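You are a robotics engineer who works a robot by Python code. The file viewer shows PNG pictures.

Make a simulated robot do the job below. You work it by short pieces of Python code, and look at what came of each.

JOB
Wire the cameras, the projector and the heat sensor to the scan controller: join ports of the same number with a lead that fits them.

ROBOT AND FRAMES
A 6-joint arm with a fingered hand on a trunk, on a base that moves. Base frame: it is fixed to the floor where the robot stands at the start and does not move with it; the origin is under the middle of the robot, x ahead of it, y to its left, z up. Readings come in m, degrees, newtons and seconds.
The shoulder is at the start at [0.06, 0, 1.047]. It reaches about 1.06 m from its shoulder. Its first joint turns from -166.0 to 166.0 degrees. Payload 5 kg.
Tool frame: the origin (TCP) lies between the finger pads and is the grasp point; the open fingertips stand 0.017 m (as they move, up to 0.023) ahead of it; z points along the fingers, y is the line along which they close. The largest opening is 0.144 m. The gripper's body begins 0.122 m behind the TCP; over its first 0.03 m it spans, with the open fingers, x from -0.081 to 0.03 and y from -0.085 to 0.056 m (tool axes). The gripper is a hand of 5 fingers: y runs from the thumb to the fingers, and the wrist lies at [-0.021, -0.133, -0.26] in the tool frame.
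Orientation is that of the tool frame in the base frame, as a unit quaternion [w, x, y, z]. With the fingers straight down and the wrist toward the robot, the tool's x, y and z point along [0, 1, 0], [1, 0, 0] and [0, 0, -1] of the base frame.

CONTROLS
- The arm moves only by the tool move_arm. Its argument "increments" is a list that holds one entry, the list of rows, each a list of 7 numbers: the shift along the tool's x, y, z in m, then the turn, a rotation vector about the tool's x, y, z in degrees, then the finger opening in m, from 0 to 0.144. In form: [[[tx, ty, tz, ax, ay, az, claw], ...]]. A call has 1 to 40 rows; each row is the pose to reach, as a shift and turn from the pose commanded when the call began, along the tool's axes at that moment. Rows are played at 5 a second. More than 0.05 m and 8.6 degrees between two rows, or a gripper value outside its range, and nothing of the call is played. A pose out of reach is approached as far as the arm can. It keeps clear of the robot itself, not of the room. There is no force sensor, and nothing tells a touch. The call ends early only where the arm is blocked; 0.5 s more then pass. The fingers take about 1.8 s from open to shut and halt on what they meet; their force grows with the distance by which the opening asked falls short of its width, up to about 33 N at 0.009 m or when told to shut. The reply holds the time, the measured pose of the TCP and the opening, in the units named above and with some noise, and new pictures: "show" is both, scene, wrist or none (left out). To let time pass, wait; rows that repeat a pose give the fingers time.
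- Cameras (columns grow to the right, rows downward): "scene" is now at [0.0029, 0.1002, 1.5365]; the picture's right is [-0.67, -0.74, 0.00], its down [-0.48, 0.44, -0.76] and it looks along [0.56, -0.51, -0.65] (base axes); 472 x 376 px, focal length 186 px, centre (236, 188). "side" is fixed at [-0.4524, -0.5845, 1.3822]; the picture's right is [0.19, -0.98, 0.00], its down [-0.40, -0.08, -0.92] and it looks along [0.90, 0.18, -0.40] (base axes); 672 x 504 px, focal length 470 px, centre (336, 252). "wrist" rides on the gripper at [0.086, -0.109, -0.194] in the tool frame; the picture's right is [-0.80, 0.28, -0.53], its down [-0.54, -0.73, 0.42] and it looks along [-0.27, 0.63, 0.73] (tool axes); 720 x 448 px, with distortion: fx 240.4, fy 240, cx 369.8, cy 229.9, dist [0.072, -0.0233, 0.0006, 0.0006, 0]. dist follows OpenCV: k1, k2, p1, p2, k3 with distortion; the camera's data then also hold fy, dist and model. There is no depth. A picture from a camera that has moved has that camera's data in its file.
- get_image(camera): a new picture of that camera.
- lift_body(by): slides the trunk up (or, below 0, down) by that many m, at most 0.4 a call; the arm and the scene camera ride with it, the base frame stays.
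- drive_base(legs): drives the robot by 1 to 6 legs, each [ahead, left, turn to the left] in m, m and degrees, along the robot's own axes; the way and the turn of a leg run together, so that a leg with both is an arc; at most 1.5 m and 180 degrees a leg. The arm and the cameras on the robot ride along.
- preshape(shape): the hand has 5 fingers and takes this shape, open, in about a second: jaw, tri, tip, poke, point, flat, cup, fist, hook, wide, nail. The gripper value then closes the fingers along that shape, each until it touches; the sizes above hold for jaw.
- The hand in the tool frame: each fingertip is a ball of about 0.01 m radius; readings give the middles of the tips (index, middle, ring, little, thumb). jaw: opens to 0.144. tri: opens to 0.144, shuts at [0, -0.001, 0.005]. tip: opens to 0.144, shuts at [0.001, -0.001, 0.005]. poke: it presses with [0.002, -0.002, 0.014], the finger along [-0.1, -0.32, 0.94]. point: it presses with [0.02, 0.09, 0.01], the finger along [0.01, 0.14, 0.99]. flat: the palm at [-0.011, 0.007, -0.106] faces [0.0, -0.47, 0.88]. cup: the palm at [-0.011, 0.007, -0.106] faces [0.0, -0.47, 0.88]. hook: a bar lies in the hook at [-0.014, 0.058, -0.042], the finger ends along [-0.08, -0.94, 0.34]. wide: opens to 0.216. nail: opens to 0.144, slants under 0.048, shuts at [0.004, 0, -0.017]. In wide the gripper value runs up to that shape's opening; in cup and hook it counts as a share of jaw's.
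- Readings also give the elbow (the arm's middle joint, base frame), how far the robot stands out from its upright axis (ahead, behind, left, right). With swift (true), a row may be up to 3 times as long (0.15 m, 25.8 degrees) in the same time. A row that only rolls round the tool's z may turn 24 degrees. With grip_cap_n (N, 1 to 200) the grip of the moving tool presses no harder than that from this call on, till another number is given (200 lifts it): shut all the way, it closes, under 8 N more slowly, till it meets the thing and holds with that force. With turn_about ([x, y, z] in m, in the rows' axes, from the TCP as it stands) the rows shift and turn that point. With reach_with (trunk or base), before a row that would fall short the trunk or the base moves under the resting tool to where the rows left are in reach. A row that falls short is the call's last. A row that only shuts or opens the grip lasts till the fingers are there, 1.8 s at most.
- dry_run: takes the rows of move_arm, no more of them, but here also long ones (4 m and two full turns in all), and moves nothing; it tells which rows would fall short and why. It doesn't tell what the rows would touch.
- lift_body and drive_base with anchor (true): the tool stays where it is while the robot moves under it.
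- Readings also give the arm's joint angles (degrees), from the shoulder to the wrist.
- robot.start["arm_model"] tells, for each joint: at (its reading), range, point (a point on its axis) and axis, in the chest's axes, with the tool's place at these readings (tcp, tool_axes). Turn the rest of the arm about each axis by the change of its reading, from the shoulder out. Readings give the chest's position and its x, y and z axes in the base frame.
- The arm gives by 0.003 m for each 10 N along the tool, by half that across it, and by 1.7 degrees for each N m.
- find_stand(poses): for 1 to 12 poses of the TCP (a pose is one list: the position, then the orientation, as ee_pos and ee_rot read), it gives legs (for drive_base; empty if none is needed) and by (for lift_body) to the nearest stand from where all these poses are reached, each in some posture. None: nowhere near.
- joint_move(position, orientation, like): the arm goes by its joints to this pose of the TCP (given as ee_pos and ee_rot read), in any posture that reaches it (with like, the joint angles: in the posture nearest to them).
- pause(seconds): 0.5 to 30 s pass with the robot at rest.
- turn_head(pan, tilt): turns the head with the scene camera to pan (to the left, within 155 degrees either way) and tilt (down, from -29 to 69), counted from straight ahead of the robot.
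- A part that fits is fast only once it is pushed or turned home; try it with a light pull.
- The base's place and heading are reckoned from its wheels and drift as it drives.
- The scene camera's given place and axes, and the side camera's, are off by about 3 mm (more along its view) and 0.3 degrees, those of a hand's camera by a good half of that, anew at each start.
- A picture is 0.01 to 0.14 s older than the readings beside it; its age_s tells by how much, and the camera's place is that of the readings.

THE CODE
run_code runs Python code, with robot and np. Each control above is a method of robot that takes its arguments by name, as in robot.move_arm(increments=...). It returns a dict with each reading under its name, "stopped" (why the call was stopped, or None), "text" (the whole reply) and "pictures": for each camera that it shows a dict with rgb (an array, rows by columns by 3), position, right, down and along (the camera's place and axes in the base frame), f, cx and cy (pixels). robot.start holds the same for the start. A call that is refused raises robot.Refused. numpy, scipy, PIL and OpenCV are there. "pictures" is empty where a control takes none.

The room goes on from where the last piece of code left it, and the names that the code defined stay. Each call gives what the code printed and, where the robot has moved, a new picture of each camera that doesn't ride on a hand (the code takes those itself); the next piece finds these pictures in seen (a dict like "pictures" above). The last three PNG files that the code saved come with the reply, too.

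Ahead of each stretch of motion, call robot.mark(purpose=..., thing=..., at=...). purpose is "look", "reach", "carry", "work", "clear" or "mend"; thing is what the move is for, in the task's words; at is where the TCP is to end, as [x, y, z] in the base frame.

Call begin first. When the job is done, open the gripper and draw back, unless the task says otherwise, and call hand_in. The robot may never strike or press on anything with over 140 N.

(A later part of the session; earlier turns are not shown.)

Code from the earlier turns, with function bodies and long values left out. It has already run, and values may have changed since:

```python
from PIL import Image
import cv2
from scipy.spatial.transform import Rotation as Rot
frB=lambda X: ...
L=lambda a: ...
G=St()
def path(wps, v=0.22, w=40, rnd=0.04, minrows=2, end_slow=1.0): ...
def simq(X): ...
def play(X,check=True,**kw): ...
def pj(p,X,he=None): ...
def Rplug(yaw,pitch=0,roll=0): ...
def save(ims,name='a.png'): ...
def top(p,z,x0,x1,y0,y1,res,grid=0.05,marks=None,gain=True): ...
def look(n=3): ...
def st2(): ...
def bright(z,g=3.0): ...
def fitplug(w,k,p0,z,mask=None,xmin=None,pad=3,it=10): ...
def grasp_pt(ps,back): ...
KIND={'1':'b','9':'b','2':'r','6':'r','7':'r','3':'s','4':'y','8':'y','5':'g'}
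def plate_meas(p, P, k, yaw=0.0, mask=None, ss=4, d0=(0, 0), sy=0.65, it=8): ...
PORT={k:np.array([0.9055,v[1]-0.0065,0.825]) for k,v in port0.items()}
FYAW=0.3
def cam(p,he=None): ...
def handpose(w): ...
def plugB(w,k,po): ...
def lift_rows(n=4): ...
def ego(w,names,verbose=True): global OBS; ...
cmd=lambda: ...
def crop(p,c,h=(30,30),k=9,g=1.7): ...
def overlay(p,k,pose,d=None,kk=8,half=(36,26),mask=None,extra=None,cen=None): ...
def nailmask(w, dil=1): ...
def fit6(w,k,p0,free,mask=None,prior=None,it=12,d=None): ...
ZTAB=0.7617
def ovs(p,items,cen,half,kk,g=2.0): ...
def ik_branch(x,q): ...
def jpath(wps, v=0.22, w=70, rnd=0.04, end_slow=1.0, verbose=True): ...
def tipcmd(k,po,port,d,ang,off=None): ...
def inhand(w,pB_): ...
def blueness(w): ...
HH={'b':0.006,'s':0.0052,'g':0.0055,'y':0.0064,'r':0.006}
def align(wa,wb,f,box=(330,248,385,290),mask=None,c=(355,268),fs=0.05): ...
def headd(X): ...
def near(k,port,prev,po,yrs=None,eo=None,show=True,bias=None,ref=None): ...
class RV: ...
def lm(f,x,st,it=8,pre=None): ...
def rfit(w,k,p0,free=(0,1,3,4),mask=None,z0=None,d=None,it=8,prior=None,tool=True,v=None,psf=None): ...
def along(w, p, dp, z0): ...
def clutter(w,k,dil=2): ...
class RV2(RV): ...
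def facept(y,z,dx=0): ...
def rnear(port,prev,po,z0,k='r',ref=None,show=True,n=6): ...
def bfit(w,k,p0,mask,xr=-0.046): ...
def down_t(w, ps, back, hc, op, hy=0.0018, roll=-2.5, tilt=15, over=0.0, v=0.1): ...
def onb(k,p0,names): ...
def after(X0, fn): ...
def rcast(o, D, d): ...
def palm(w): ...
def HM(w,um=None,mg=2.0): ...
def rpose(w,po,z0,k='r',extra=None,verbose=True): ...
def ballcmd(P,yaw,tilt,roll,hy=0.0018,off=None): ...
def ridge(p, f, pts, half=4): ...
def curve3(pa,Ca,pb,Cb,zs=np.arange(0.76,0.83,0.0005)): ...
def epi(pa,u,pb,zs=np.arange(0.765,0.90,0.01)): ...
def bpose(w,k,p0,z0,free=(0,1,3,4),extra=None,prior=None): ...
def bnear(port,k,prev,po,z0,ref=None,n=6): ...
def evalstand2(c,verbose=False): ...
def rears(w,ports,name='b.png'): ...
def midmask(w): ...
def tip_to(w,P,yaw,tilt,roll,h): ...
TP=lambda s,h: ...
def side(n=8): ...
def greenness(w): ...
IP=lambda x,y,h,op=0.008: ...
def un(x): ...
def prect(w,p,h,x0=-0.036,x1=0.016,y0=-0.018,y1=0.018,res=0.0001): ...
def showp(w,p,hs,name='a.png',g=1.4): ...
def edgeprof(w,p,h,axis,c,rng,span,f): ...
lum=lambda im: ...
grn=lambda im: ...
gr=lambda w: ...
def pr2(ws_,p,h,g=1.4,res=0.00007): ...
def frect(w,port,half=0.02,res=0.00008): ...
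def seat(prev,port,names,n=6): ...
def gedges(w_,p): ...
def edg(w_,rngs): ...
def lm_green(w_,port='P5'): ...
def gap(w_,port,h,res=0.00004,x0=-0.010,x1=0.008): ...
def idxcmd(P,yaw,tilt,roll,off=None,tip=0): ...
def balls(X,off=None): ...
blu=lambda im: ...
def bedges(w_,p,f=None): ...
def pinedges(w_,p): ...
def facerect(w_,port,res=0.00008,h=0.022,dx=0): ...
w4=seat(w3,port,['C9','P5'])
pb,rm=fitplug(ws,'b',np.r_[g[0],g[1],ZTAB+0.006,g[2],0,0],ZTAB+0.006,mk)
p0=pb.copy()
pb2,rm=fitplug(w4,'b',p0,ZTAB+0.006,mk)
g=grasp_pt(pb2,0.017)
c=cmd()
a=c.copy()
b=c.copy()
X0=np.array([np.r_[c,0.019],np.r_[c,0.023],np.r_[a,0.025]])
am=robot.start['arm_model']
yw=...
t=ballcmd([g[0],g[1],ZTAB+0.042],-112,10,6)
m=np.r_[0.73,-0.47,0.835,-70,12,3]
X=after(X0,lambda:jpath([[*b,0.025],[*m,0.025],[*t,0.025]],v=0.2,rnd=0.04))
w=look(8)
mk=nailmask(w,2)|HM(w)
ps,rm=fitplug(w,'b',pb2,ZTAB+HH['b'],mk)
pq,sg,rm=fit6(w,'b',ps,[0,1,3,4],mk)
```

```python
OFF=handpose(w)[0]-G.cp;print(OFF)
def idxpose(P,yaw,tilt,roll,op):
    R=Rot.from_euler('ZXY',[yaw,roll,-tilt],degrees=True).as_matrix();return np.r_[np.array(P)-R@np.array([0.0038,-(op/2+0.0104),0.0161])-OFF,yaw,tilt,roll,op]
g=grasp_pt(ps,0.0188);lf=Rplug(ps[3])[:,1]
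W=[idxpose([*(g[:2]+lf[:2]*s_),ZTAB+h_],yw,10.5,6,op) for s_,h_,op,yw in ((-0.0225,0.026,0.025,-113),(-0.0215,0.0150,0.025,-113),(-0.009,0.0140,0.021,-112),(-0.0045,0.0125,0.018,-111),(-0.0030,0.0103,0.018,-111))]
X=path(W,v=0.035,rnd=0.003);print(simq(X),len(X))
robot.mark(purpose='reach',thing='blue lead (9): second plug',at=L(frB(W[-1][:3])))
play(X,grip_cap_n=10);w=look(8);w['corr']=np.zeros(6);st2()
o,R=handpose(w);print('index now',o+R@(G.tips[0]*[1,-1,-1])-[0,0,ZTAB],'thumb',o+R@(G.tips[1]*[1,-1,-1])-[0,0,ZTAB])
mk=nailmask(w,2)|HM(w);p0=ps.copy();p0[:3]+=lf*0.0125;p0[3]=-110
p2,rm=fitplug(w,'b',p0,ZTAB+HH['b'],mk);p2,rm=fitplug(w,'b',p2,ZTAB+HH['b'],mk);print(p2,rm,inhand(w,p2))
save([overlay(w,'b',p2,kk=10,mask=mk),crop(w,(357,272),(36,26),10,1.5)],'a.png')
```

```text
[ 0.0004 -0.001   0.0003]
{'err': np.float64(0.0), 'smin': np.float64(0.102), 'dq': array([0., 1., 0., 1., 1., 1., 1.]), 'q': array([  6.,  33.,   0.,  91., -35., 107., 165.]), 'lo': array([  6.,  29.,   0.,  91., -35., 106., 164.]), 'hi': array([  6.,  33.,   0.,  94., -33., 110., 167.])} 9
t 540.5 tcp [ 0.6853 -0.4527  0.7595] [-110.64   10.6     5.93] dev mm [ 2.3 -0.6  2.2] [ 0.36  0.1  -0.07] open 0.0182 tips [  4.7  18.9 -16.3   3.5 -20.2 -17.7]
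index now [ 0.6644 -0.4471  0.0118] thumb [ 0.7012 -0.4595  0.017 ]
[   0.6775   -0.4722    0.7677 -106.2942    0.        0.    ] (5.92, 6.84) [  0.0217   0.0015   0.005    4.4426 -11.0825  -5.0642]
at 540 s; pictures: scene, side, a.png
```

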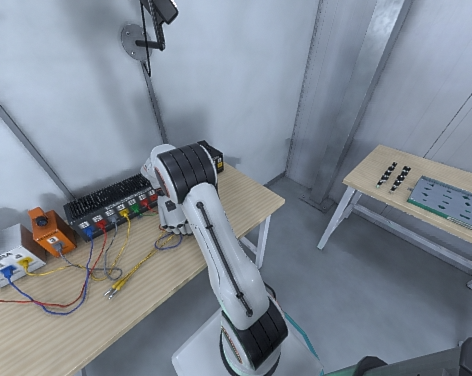

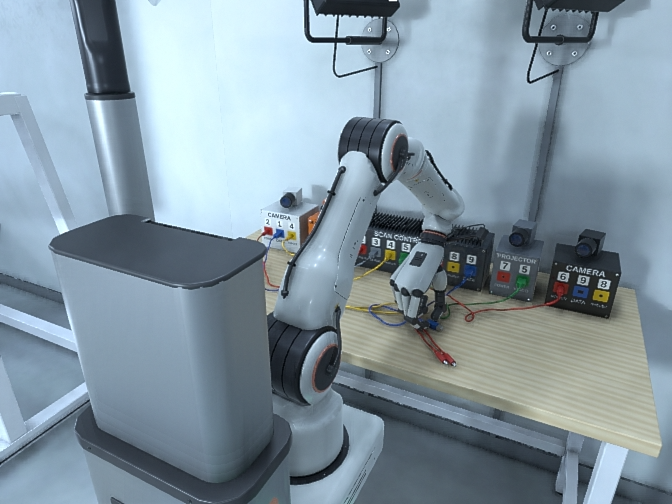

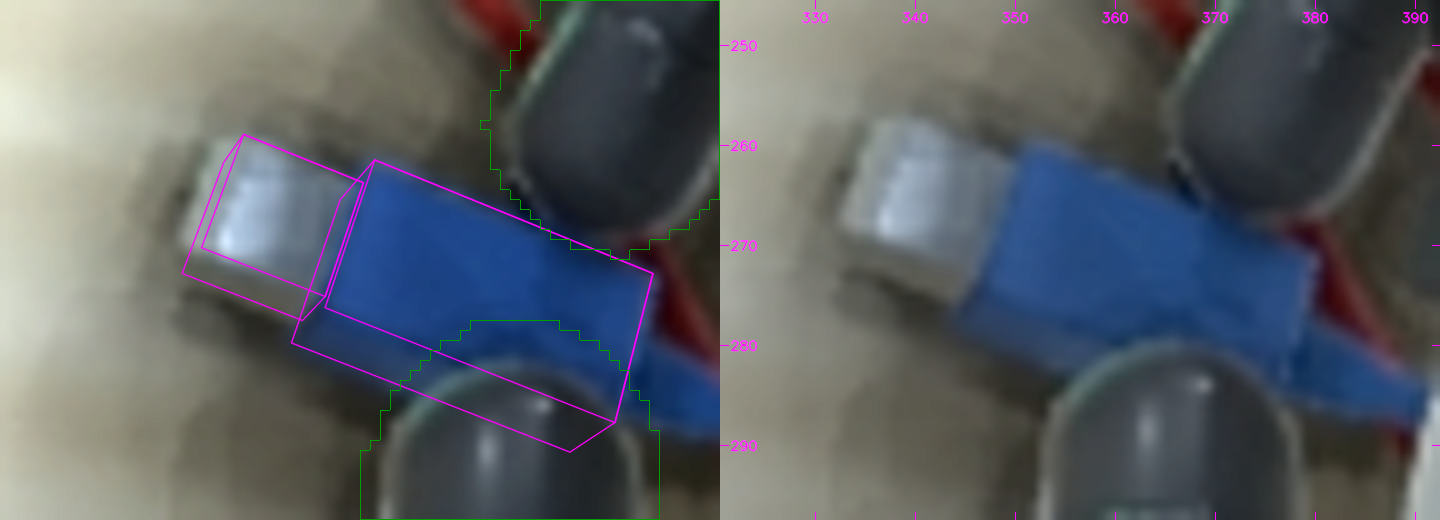

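```python
ib=o+R@(G.tips[0]*[1,-1,-1]);tb=o+R@(G.tips[1]*[1,-1,-1])
im=top(w,ZTAB+0.002,0.62,0.73,-0.50,-0.39,0.00012,grid=0.01,marks=[ib,tb])
Rp=Rplug(p2[3]);Q=np.array([[0,.0075,0],[0,-.0075,0],[-.0287,-.0075,0],[-.0287,.0075,0]])@Rp.T+p2[:3]
cv2.polylines(im,[np.array([[(-0.39-q[1])/0.00012,(0.73-q[0])/0.00012] for q in Q]).astype(np.int32)],True,(0,255,255),1)
cv2.circle(im,(int((-0.39-ib[1])/0.00012),int((0.73-ib[0])/0.00012)),int(0.0083/0.00012),(0,255,255),1)
Image.fromarray(im).save('a.png');pq,sg,rm=fit6(w,'b',p2,[0,1,3,4],mk);print(pq,sg,rm)
```

```text
[   0.6776   -0.4722    0.7677 -107.0412   -2.6535    0.    ] [0.     0.     0.3501 0.6475] (5.9, 6.79)
at 540 s; pictures: a.png
```

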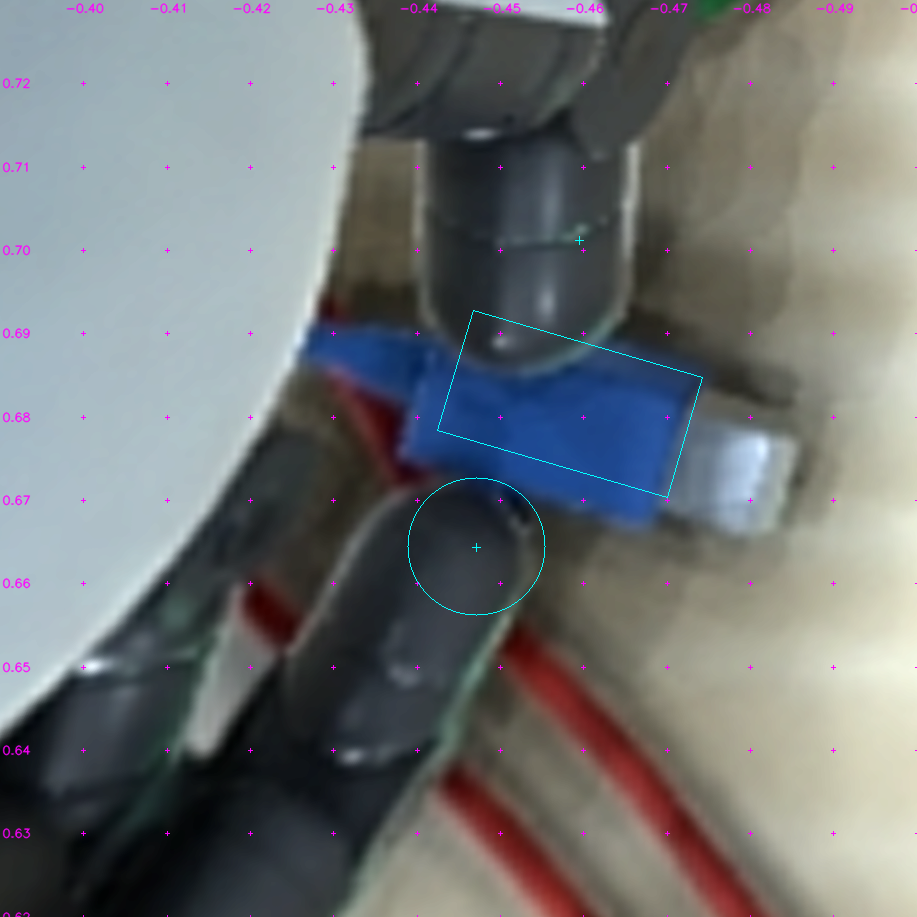

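```python
c=cmd();c[:3]+=0.001*Rplug(p2[3])[:,0]+0.001*Rplug(p2[3])[:,1]+[0,0,-0.0006];c[3]+=3
robot.mark(purpose='reach',thing='blue lead (9): second plug',at=L(frB(c[:3])))
play([np.r_[c,0.015],np.r_[c,0.0]],grip_cap_n=5);play([np.r_[c,0.0]],grip_cap_n=16)
w=look(10);w['corr']=np.zeros(6);st2()
o,R=handpose(w);print('index now',o+R@(G.tips[0]*[1,-1,-1])-[0,0,ZTAB],'thumb',o+R@(G.tips[1]*[1,-1,-1])-[0,0,ZTAB])
mk=nailmask(w,2)|HM(w)|clutter(w,'b')
p3,rm=fitplug(w,'b',p2,ZTAB+HH['b'],mk);p3,rm=fitplug(w,'b',p3,ZTAB+HH['b'],mk);ph=inhand(w,p3);Rp=Rplug(*ph[3:]);Z0=ph[2]-(ph[0]-0.004)*Rp[2,0]/Rp[0,0];print(p3,rm,ph,Z0)
po=bpose(w,'b',ph,Z0,(0,1,3));bpose(w,'b',po,Z0,(0,1,3,4,5));bedges(w,po,lum);bedges(w,po)
save([overlay(w,'b',p3,kk=10,mask=mk),crop(w,(357,272),(36,26),10,1.5)],'a.png');wg=w
```

```text
t 542.5 tcp [ 0.6868 -0.4532  0.7585] [-107.68   10.59    5.86] dev mm [3.1 0.2 1.8] [ 0.32  0.09 -0.14] open 0.0112 tips [  3.6  16.2 -15.7   3.1 -16.2 -17.7]
index now [ 0.6685 -0.4486  0.0104] thumb [ 0.6993 -0.4575  0.0155]
[   0.68     -0.4723    0.7677 -106.3494    0.        0.    ] (5.15, 6.5) [  0.0212   0.0014   0.0061   1.3861 -10.7869  -5.5758] 0.00936995063893999
[21.22  1.47  6.09] [  1.6 -10.8  -5.6] tip [33.    1.8   3.84] sg [0.3] (5.22, 6.5)
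[20.9   0.98  5.41] [  0.6 -13.2  -9.5] tip [32.58  1.1   2.68] sg [0.3 0.5 0.7] (5.01, 6.57)
{'Rf': -6.69, 'Rr': -9.19, 'Lb': 9.61, 'FR': 0.61, 'FM': 0.66, 'FLb': -0.49, 'Re': -29.72}
{'Rf': -7.26, 'Rr': -7.06, 'Lb': 8.26, 'FR': 0.97, 'FM': 0.49, 'FLb': -0.21, 'Re': -30.21}
at 542 s; pictures: scene, side, a.png
```

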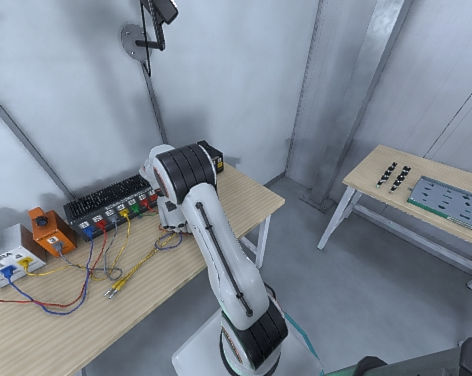

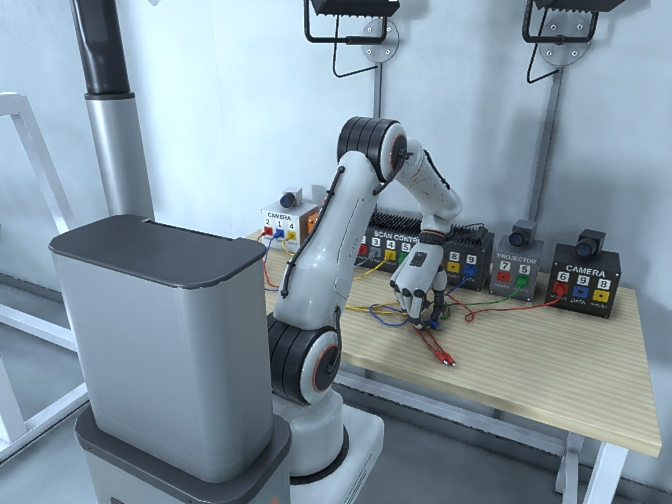

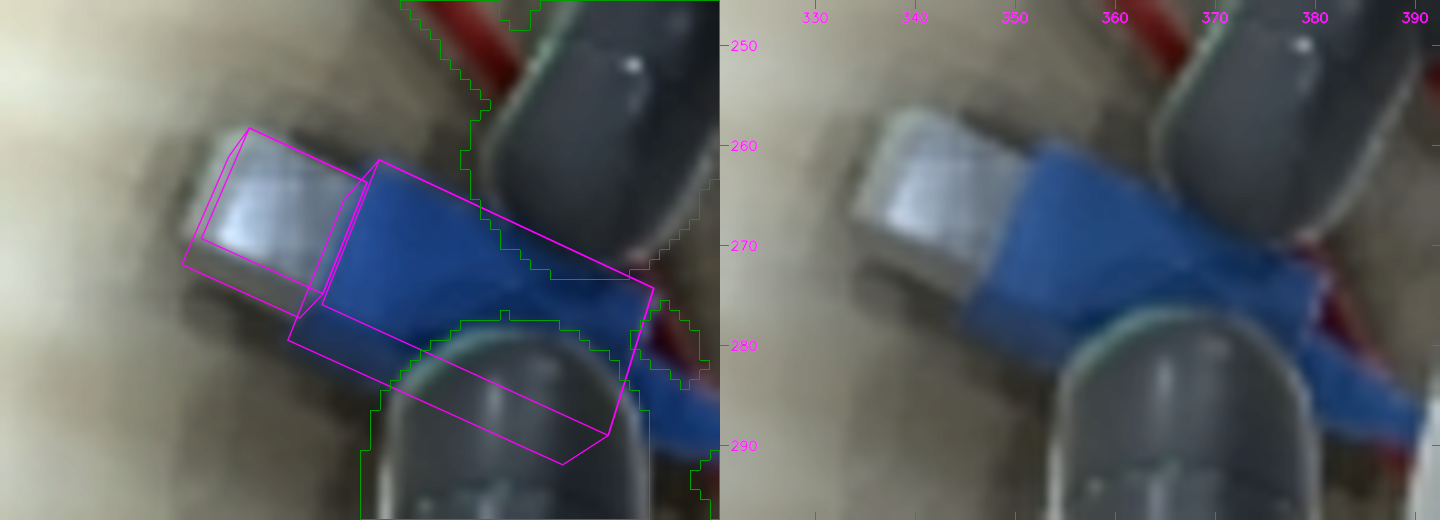

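```python
port='R9';po[4]=-11.8;OFF=np.array([0.003,-0.0005,0.0003])
tR=tipcmd('b',po,port,(-70,0,4),(0,0,0));print(tR)
m1=np.r_[0.692,-0.50,0.797,-95,11,6];m2=np.r_[0.70,-0.60,0.808,-68,11.5,6]
X=after(np.array(lift_rows(2)),lambda:jpath([[*m1,0.0],[*m2,0.0]],v=0.13,rnd=0.04))
robot.mark(purpose='carry',thing='blue lead (9): plug to camera port 9',at=L(frB(tR[:3])))
play(X);w=look(8);w['corr']=np.zeros(6);st2()
align(wg,w,blueness,mask=nailmask(w,2)|HM(w),box=(340,248,392,292))
p1=bpose(w,'b',po,Z0,(0,1,3));bpose(w,'b',p1,Z0,(0,1,3,4,5))
s=side(12);Image.fromarray(crop(s,(435,320),(105,60),7,1.25)).save('b.png')
Image.fromarray(bright(w['rgb'],1.3)).resize((1440,896),Image.BICUBIC).save('c.png')
save(pr2([wg,w],p1,0.0058),'a.png');wm=w
```

```text
[ 0.8059 -0.7641  0.814  -1.3878 11.5405  5.805 ]
rows 9 max turn 6.7 tilt 11.0 12.0 roll 6.0 7.0 {'err': np.float64(0.0), 'smin': np.float64(0.099), 'dq': array([1., 1., 0., 1., 4., 3., 6.]), 'q': array([ 13.,  26.,   0.,  94., -56.,  98., 128.]), 'lo': array([  6.,  26.,   0.,  90., -56.,  98., 128.]), 'hi': array([ 13.,  32.,   0.,  94., -37., 110., 162.])}
t 545.4 tcp [ 0.7031 -0.6008  0.8097] [-67.52  11.55   5.63] dev mm [ 3.1 -0.8  1.7] [ 0.48  0.05 -0.37] open 0.0106 tips [  3.6  16.2 -15.7   3.1 -16.2 -17.7]
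shift [-0.23  0.33] turn -0.03
[21.21  1.57  5.77] [ -0.9 -11.8  -5.6] tip [32.95  1.38  3.32] sg [0.1] (4.26, 4.8)
[21.21  1.42  5.57] [ -1.  -12.4 -10. ] tip [32.93  1.21  2.99] sg [0.2 0.3 0.5] (3.85, 5.04)
at 545 s; pictures: scene, side, b.png, c.png, a.png
```

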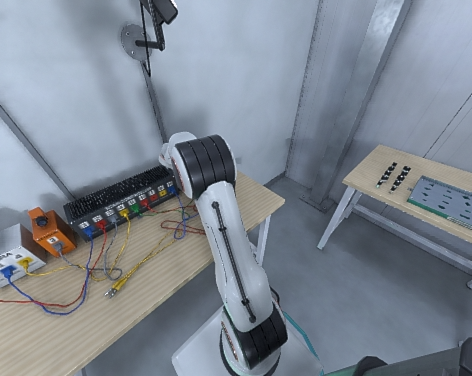

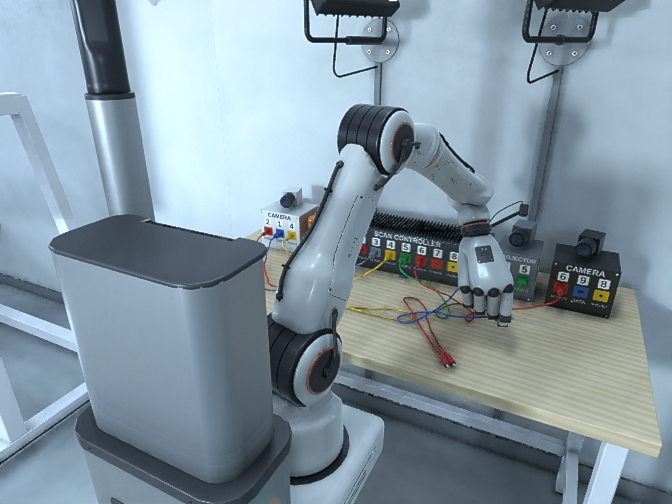

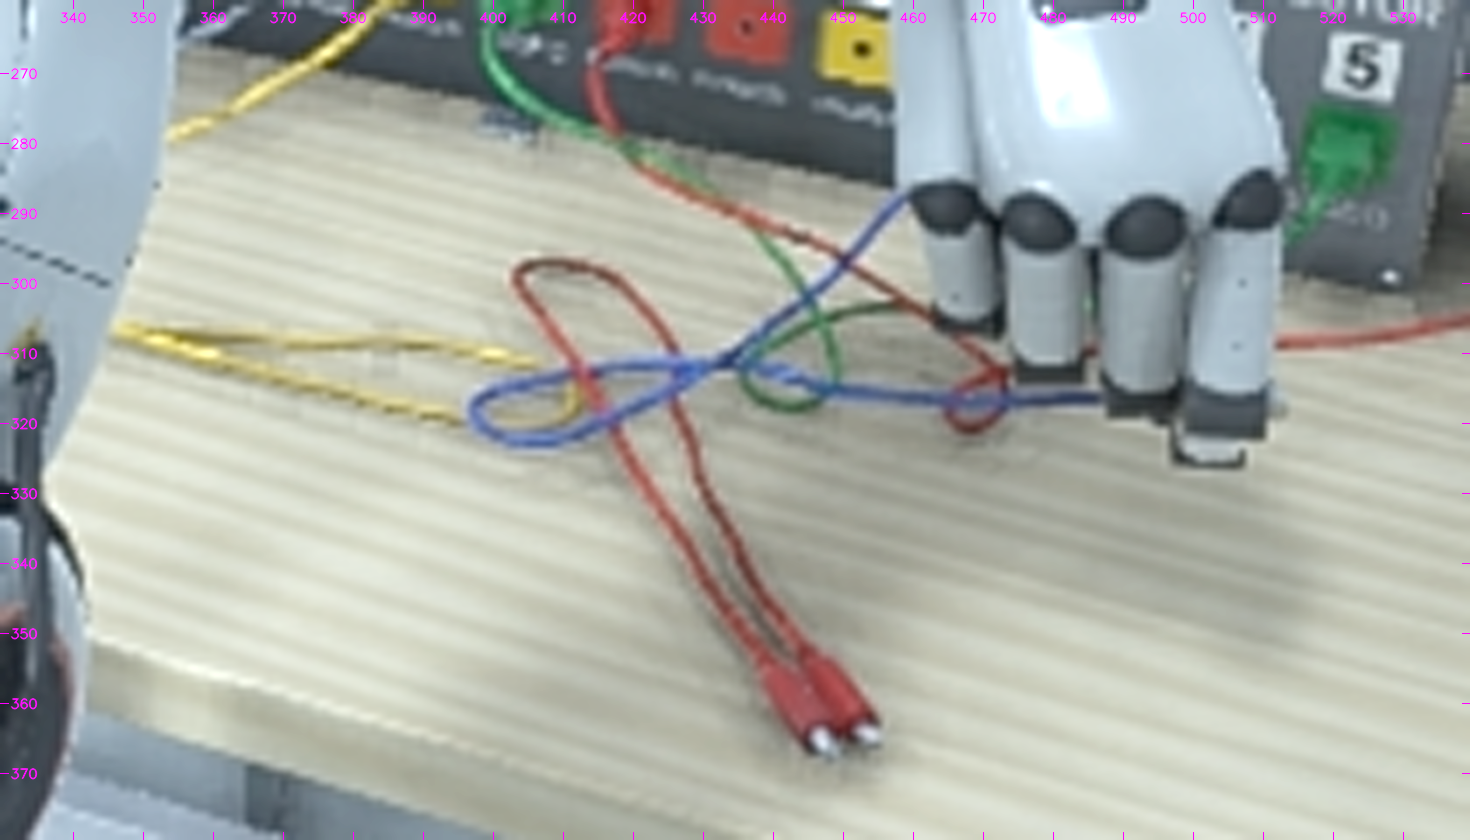

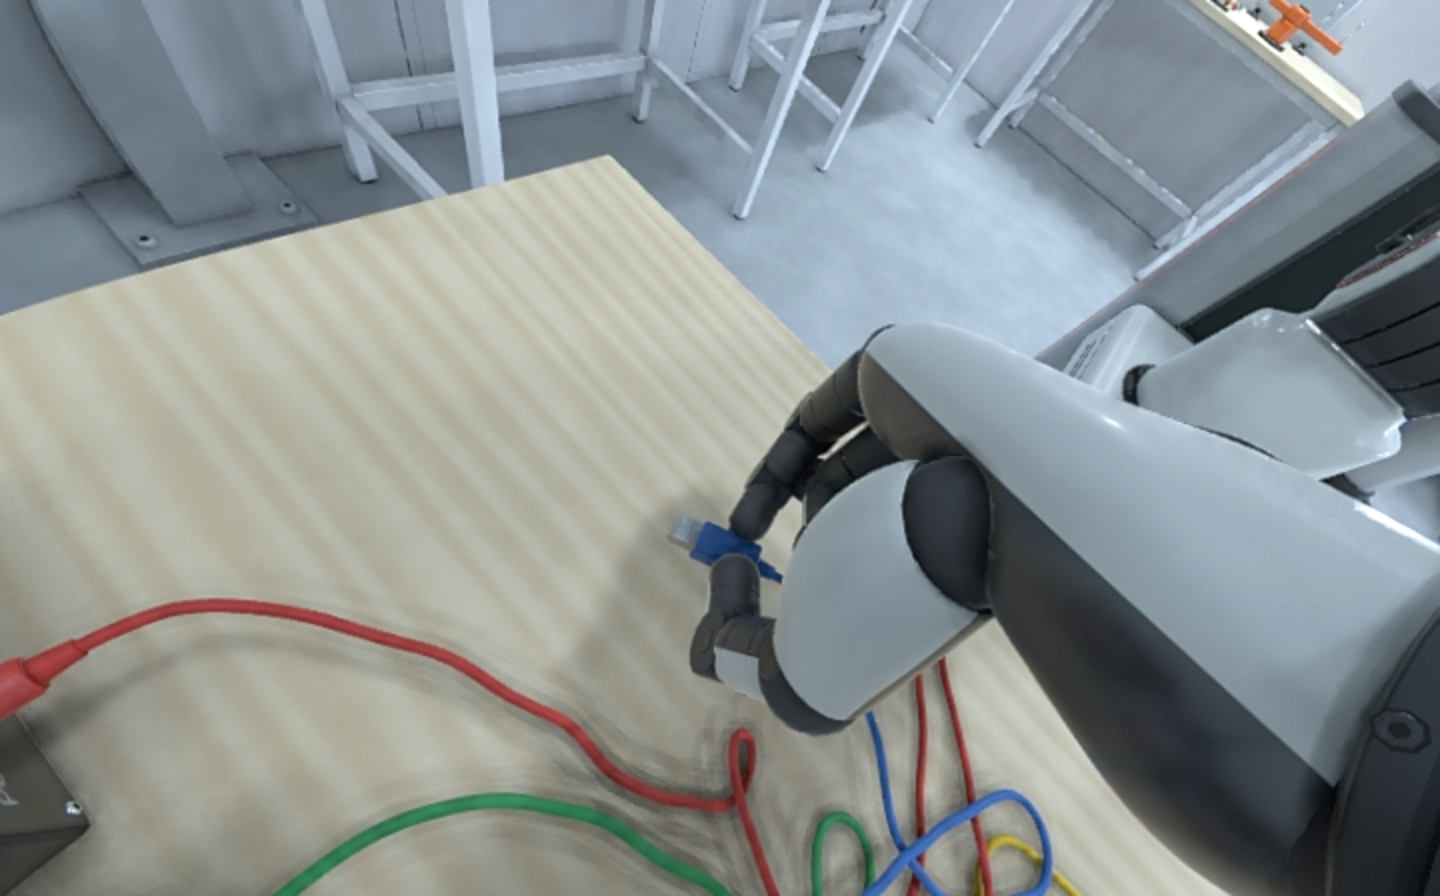

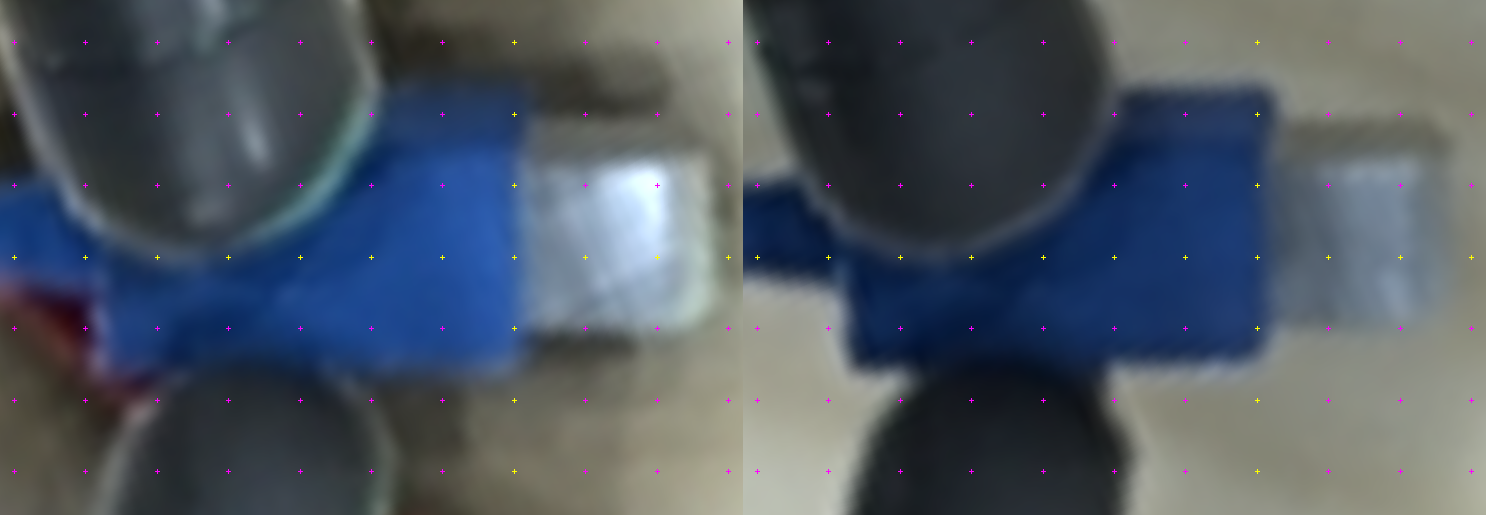

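```python
po=p1.copy();po[3]=-0.6;po[4]=-11.5;Z0=0.0096;po=bpose(wm,'b',po,Z0,(0,1,3))
tR=tipcmd('b',po,port,(-70,0,4),(0,0,0));print(tR)
m1=np.r_[0.725,-0.715,0.815,-32,11.5,6]
X=jpath([[*m1,0.0],[*tR,0.0]],v=0.12,rnd=0.06)
robot.mark(purpose='carry',thing='blue lead (9): plug to camera port 9',at=L(frB(tR[:3])))
play(X);ws=look(10);ego(ws,['P7','R9','R8']);st2()
align(wm,ws,blueness,mask=nailmask(ws,2)|HM(ws),box=(340,248,392,292))
p1=bpose(ws,'b',po,Z0,(0,1,3));bpose(ws,'b',p1,Z0,(0,1,3,4,5));print((plugB(ws,'b',p1)[0]-PORT[port])*1000,plugB(ws,'b',p1)[1],lm_green(ws))
s=side(12);Image.fromarray(crop(s,(470,315),(120,65),6,1.25)).save('b.png')
Image.fromarray(bright(ws['rgb'],1.3)).resize((1440,896),Image.BICUBIC).save('c.png')
save(pr2([wm,ws],p1,0.0058),'a.png')
```

```text
[21.32  1.75  6.08] [ -0.5 -11.5  -5.6] tip [33.08  1.64  3.68] sg [0.1] (4.36, 4.8)
[ 0.8058 -0.7652  0.814   0.7464 11.4519  5.3663]
rows 12 max turn 8.1 tilt 11.0 11.0 roll 5.0 7.0 {'err': np.float64(0.0001), 'smin': np.float64(0.089), 'dq': array([2., 2., 0., 2., 3., 6., 7.]), 'q': array([ 30.,  30.,   0.,  88., -47.,  48.,  73.]), 'lo': array([ 13.,  23.,   0.,  88., -57.,  48.,  73.]), 'hi': array([ 30.,  30.,   0.,  97., -47.,  98., 127.])}
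resid [('R9', [0.04, 0.05], 0.1), ('R8', [-0.05, -0.05], 0.11)]
corr mm [ 0.48  0.58 -0.07] [ 0.002 -0.008  0.034] face [0.9067 0.2955 0.8205] [45.1  46.01 48.15 45.03]
t 548.2 tcp [ 0.8099 -0.7663  0.8141] [ 1.01 11.39  5.38] dev mm [ 4.1 -1.2  0.2] [ 0.26 -0.06  0.01] open 0.0108 tips [  3.6  16.2 -15.7   4.1 -15.6 -17.6]
shift [0.05 0.01] turn 0.39
[21.37  1.61  6.07] [ -1.  -11.5  -5.6] tip [33.13  1.4   3.67] sg [0.1] (3.6, 5.39)
[21.38  1.44  5.85] [ -1.4 -12.2  -9.3] tip [33.1   1.14  3.33] sg [0.1 0.2 0.4] (3.3, 5.19)
[-67.5792  -1.2999   2.9552] [ 0.0081 -0.1361 -0.0195] (5.77, -7.03, -0.63, nan, array([-55.3, -48.8, 210. ]))
at 548 s; pictures: scene, side, b.png, c.png, a.png
```

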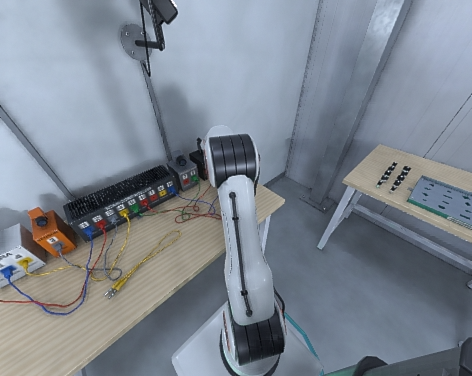

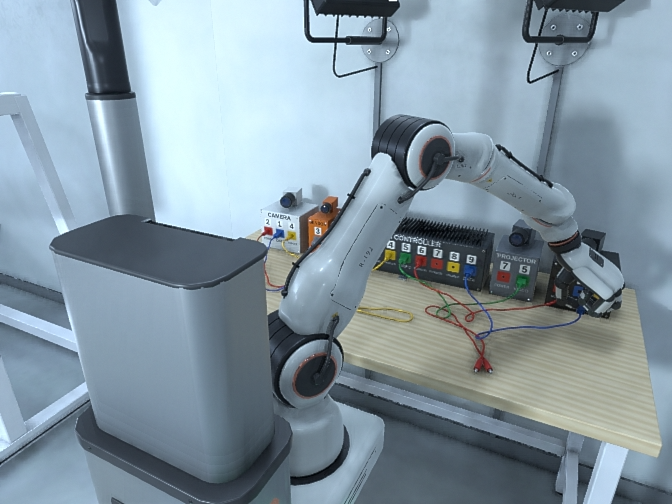

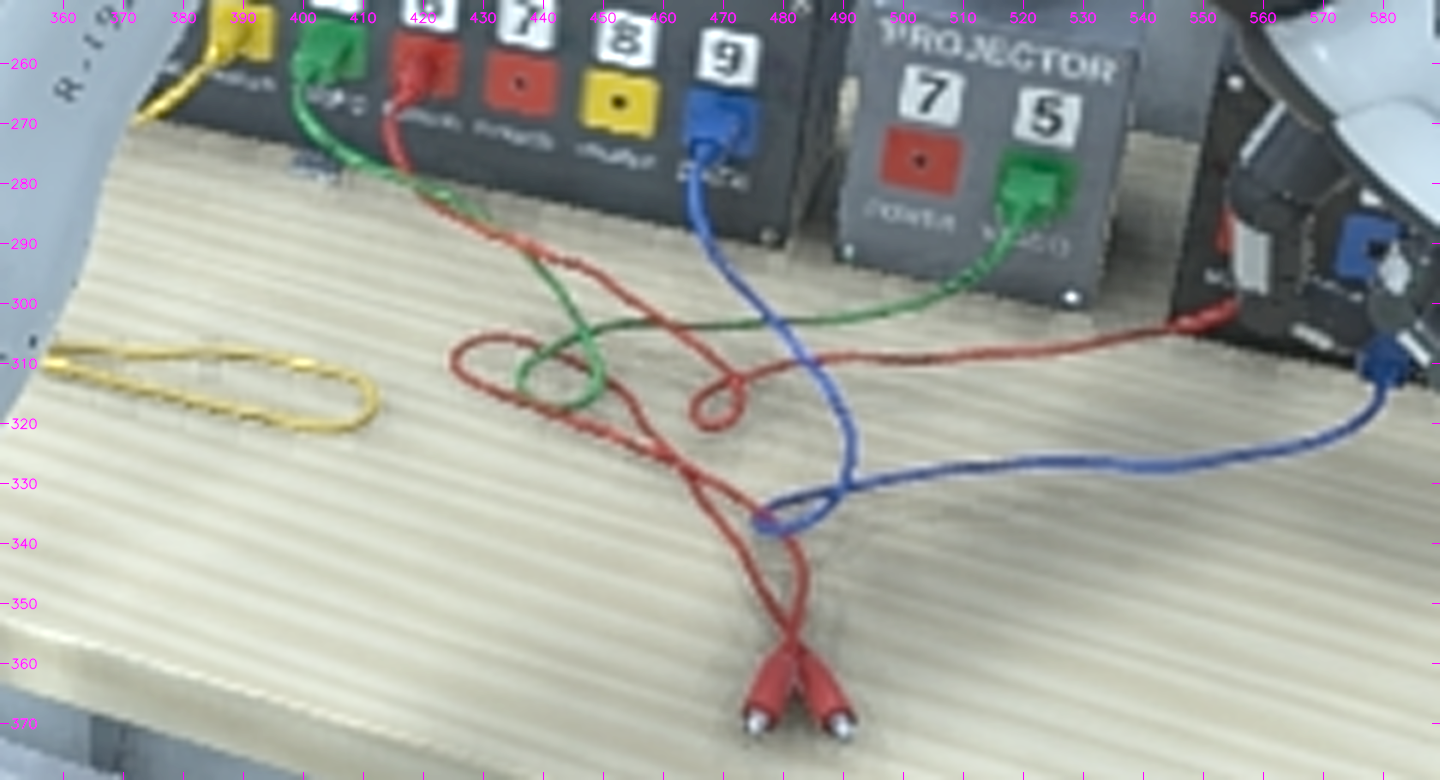

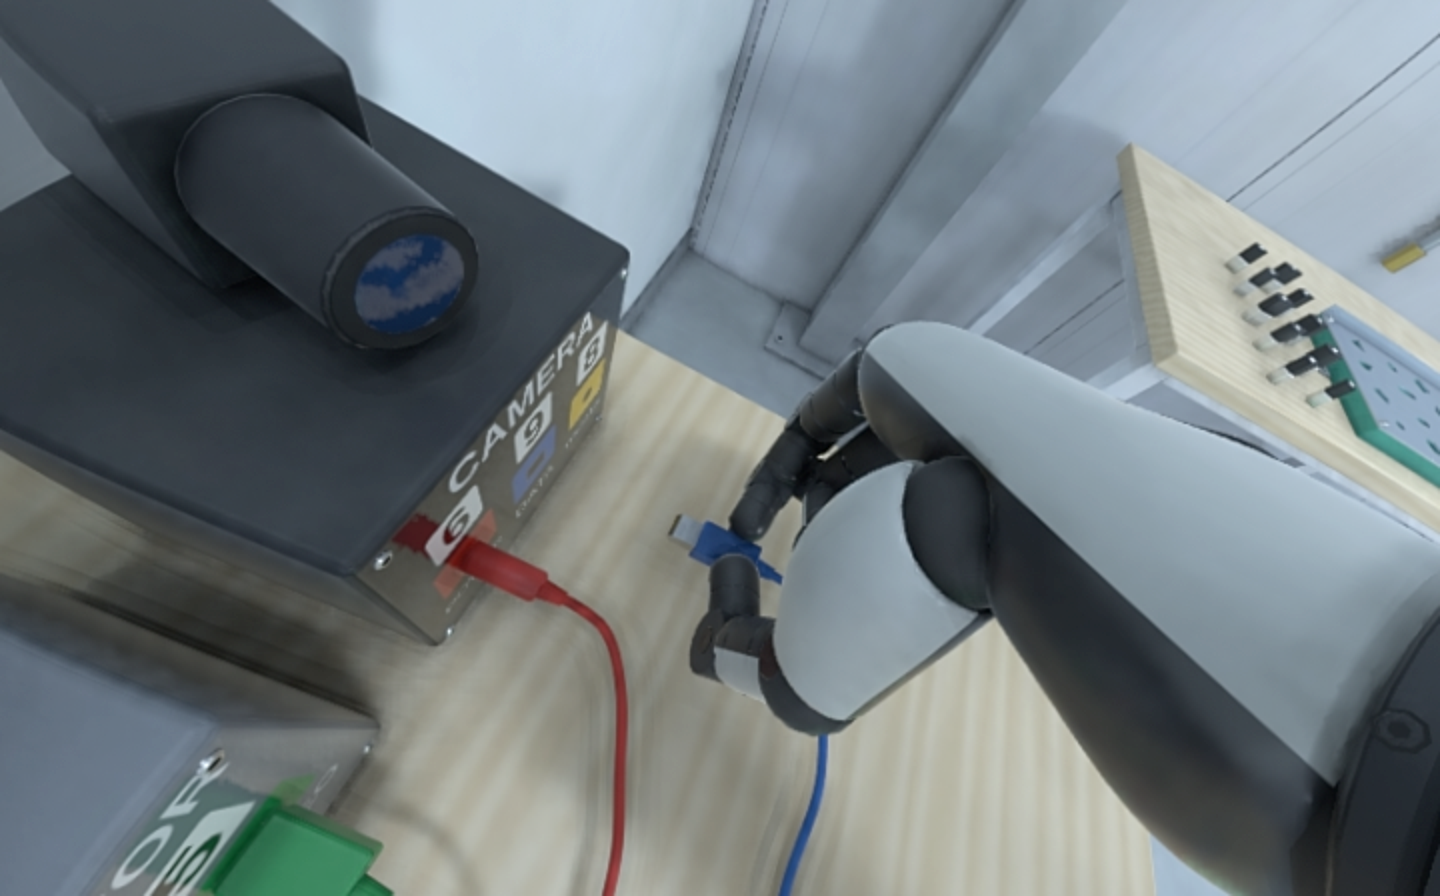

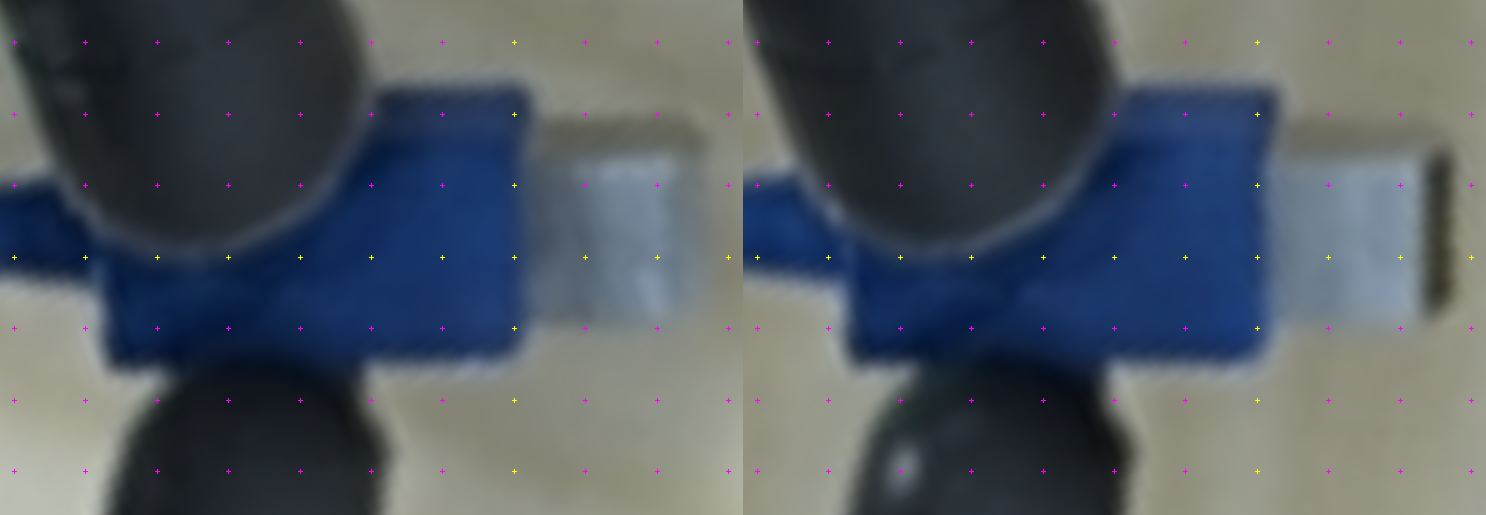

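```python
po=p1.copy();s=side(24)
o,R=handpose(ws);ims=[]
for dz in (-0.0015,0,0.0015):
    pz=bpose(ws,'b',po,Z0+dz,(0,1,3));tp,an=plugB(ws,'b',pz);P=np.r_[tp-0.012*Rplug(*an)[:,0],an]
    ims.append(ovs(s,[('b',P)],(580,305),(14,16),16,2.2)[1])
for k_ in ('R9','R8','P7','C7','C8'):
    r_=plate_meas(s,PORT[k_],KIND[k_[1]],FYAW)
    if r_ is not None: print(k_,(r_[0]-pj(s,PORT[k_])).round(2),r_[2])
save(ims,'a.png')
def lm_red(w_,port='R6'):
    pg=np.r_[PORT[port],FYAW,0,0];red=lambda im:(im[...,0]-im[...,1])/(im.sum(2)/3+10)*100
    a=edgeprof(w_,pg,0,'y',.0063,.003,(-.026,-.016),red)[0];b=edgeprof(w_,pg,0,'y',-.0063,.003,(-.026,-.016),red)[0]
    a2=edgeprof(w_,pg,0,'y',.0063,.003,(-.026,-.016),lum)[0];b2=edgeprof(w_,pg,0,'y',-.0063,.003,(-.026,-.016),lum)[0]
    return a,b,round((a+b)/2,2),round((a2+b2)/2,2),((cam(w_)[0]-PORT[port])*1000).round(1)
print(lm_red(ws));save([facerect(ws,'R9'),facerect(ws,'R8')],'b.png');rears(ws,['R6'],'c.png')
```

```text
[20.96  0.81  4.65] [ -0.8 -11.5  -5.6] tip [32.71  0.66  2.26] sg [0.1] (3.49, 5.66)
[21.37  1.61  6.07] [ -1.  -11.5  -5.6] tip [33.12  1.41  3.67] sg [0.1] (3.59, 5.4)
[21.92  2.38  7.45] [ -1.1 -11.5  -5.6] tip [33.67  2.15  5.06] sg [0.1] (3.65, 5.05)
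R9 [-0.34  0.14] [0.3514 0.3139]
R8 [ 0.8  -2.11] [0.3476 0.2577]
P7 [ 0.04 -0.02] [0.0498 0.0482]
C7 [0.01 0.  ] [0.0606 0.0632]
C8 [0.04 0.04] [0.0476 0.0506]
(6.86, -5.4, 0.73, 0.65, array([-55.4,  42. , 210. ]))
at 548 s; pictures: a.png, b.png, c.png
```

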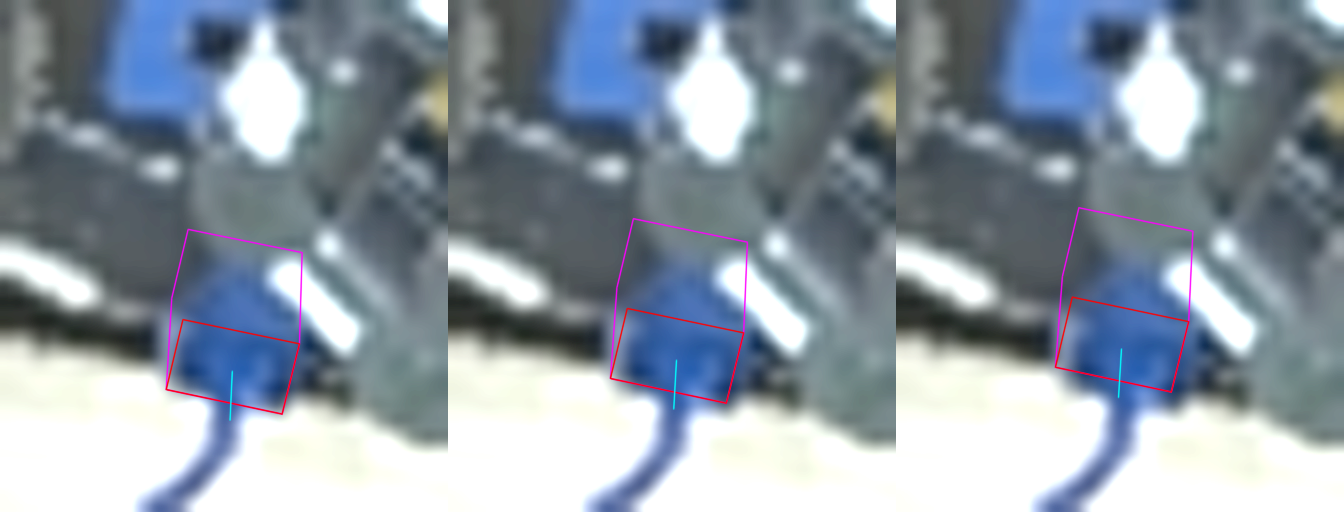

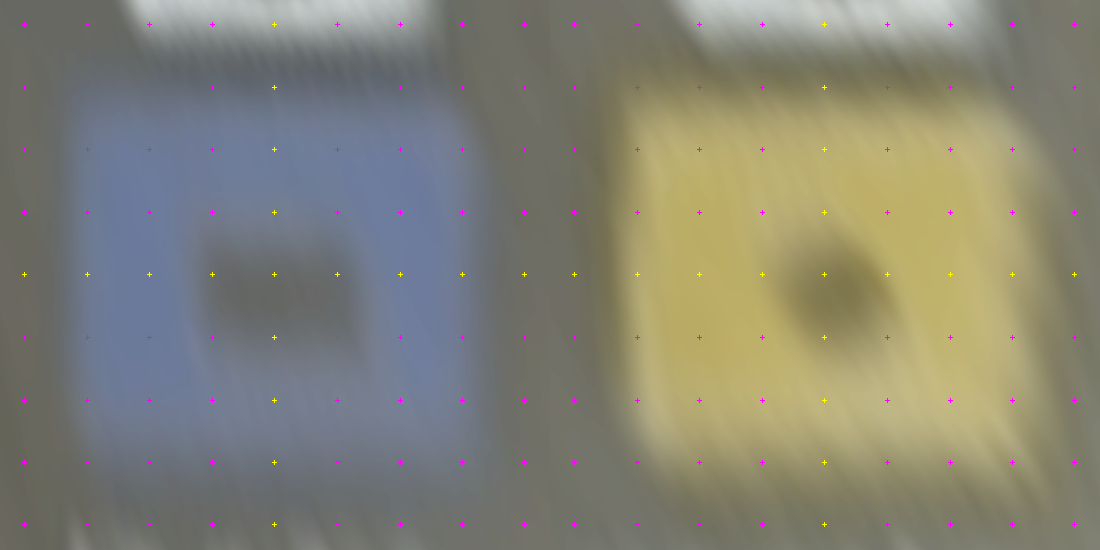

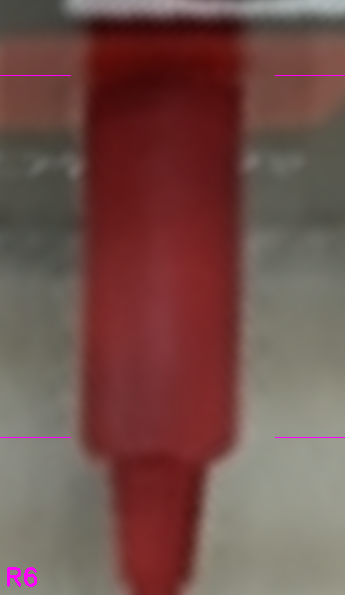

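```python
Z0=0.0092;po=bpose(ws,'b',po,Z0,(0,1,3));OFF=handpose(ws)[0]-G.cp;print(OFF)
t=tipcmd('b',po,port,(-6,0,0.2),(0,0,0.5));print(t)
robot.mark(purpose='carry',thing='blue lead (9): plug to camera port 9',at=L(frB(t[:3])))
play(path([[*t,0.0]],v=0.07,end_slow=1.6),grip_cap_n=24)
wn,pf=bnear(port,'b',ws,po,Z0,n=8);bedges(ws,po,lum);bedges(wn,po,lum);pinedges(ws,po);pinedges(wn,po);print(lm_red(wn))
Image.fromarray(crop(wn,(340,285),(75,60),8,1.6)).save('b.png')
```

```text
[21.25  1.39  5.69] [ -1.  -11.5  -5.6] tip [33.01  1.18  3.3 ] sg [0.1] (3.54, 5.37)
[ 0.0052 -0.0016 -0.0008]
[ 0.8675 -0.7638  0.8115  1.1925 11.5038  5.7731]
[23.2   2.36  5.29] [  1.6 -11.5  -5.6] tip [34.95  2.69  2.9 ] sg [0.1] (5.4, 5.65)
dev [6.3 0.4 0.2] tips [  6.9  15.2 -15.6   3.9 -15.  -18.2] hand-cmd [ 7.48 -0.96 -1.04] edge [0.63 3.12 3.21] cam x 7.2 track [ 0.  -1.1 -0.2]
plug change [1.95 0.97 2.62] >> tip [-1.8   2.26  0.07] [3.  0.2 0.1] if unmoved [-3.75  0.71 -0.09]
{'Rf': -7.44, 'Rr': -7.55, 'Lb': 7.62, 'FR': 0.55, 'FM': 0.62, 'FLb': 0.16, 'Re': -28.87}
{'Rf': -6.65, 'Rr': -5.22, 'Lb': 8.44, 'FR': 2.33, 'FM': 2.41, 'FLb': 1.69, 'Re': -26.37}
pin 6.08 -7.36 13.54 0.35 col 6.36 -5.64
pin 6.33 -4.5 13.18 2.12 col 7.04 -4.81
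(6.78, -5.05, 0.87, 0.68, array([  7.4,  42. , 208.4]))
at 551 s; pictures: scene, side, a.png, b.png
```

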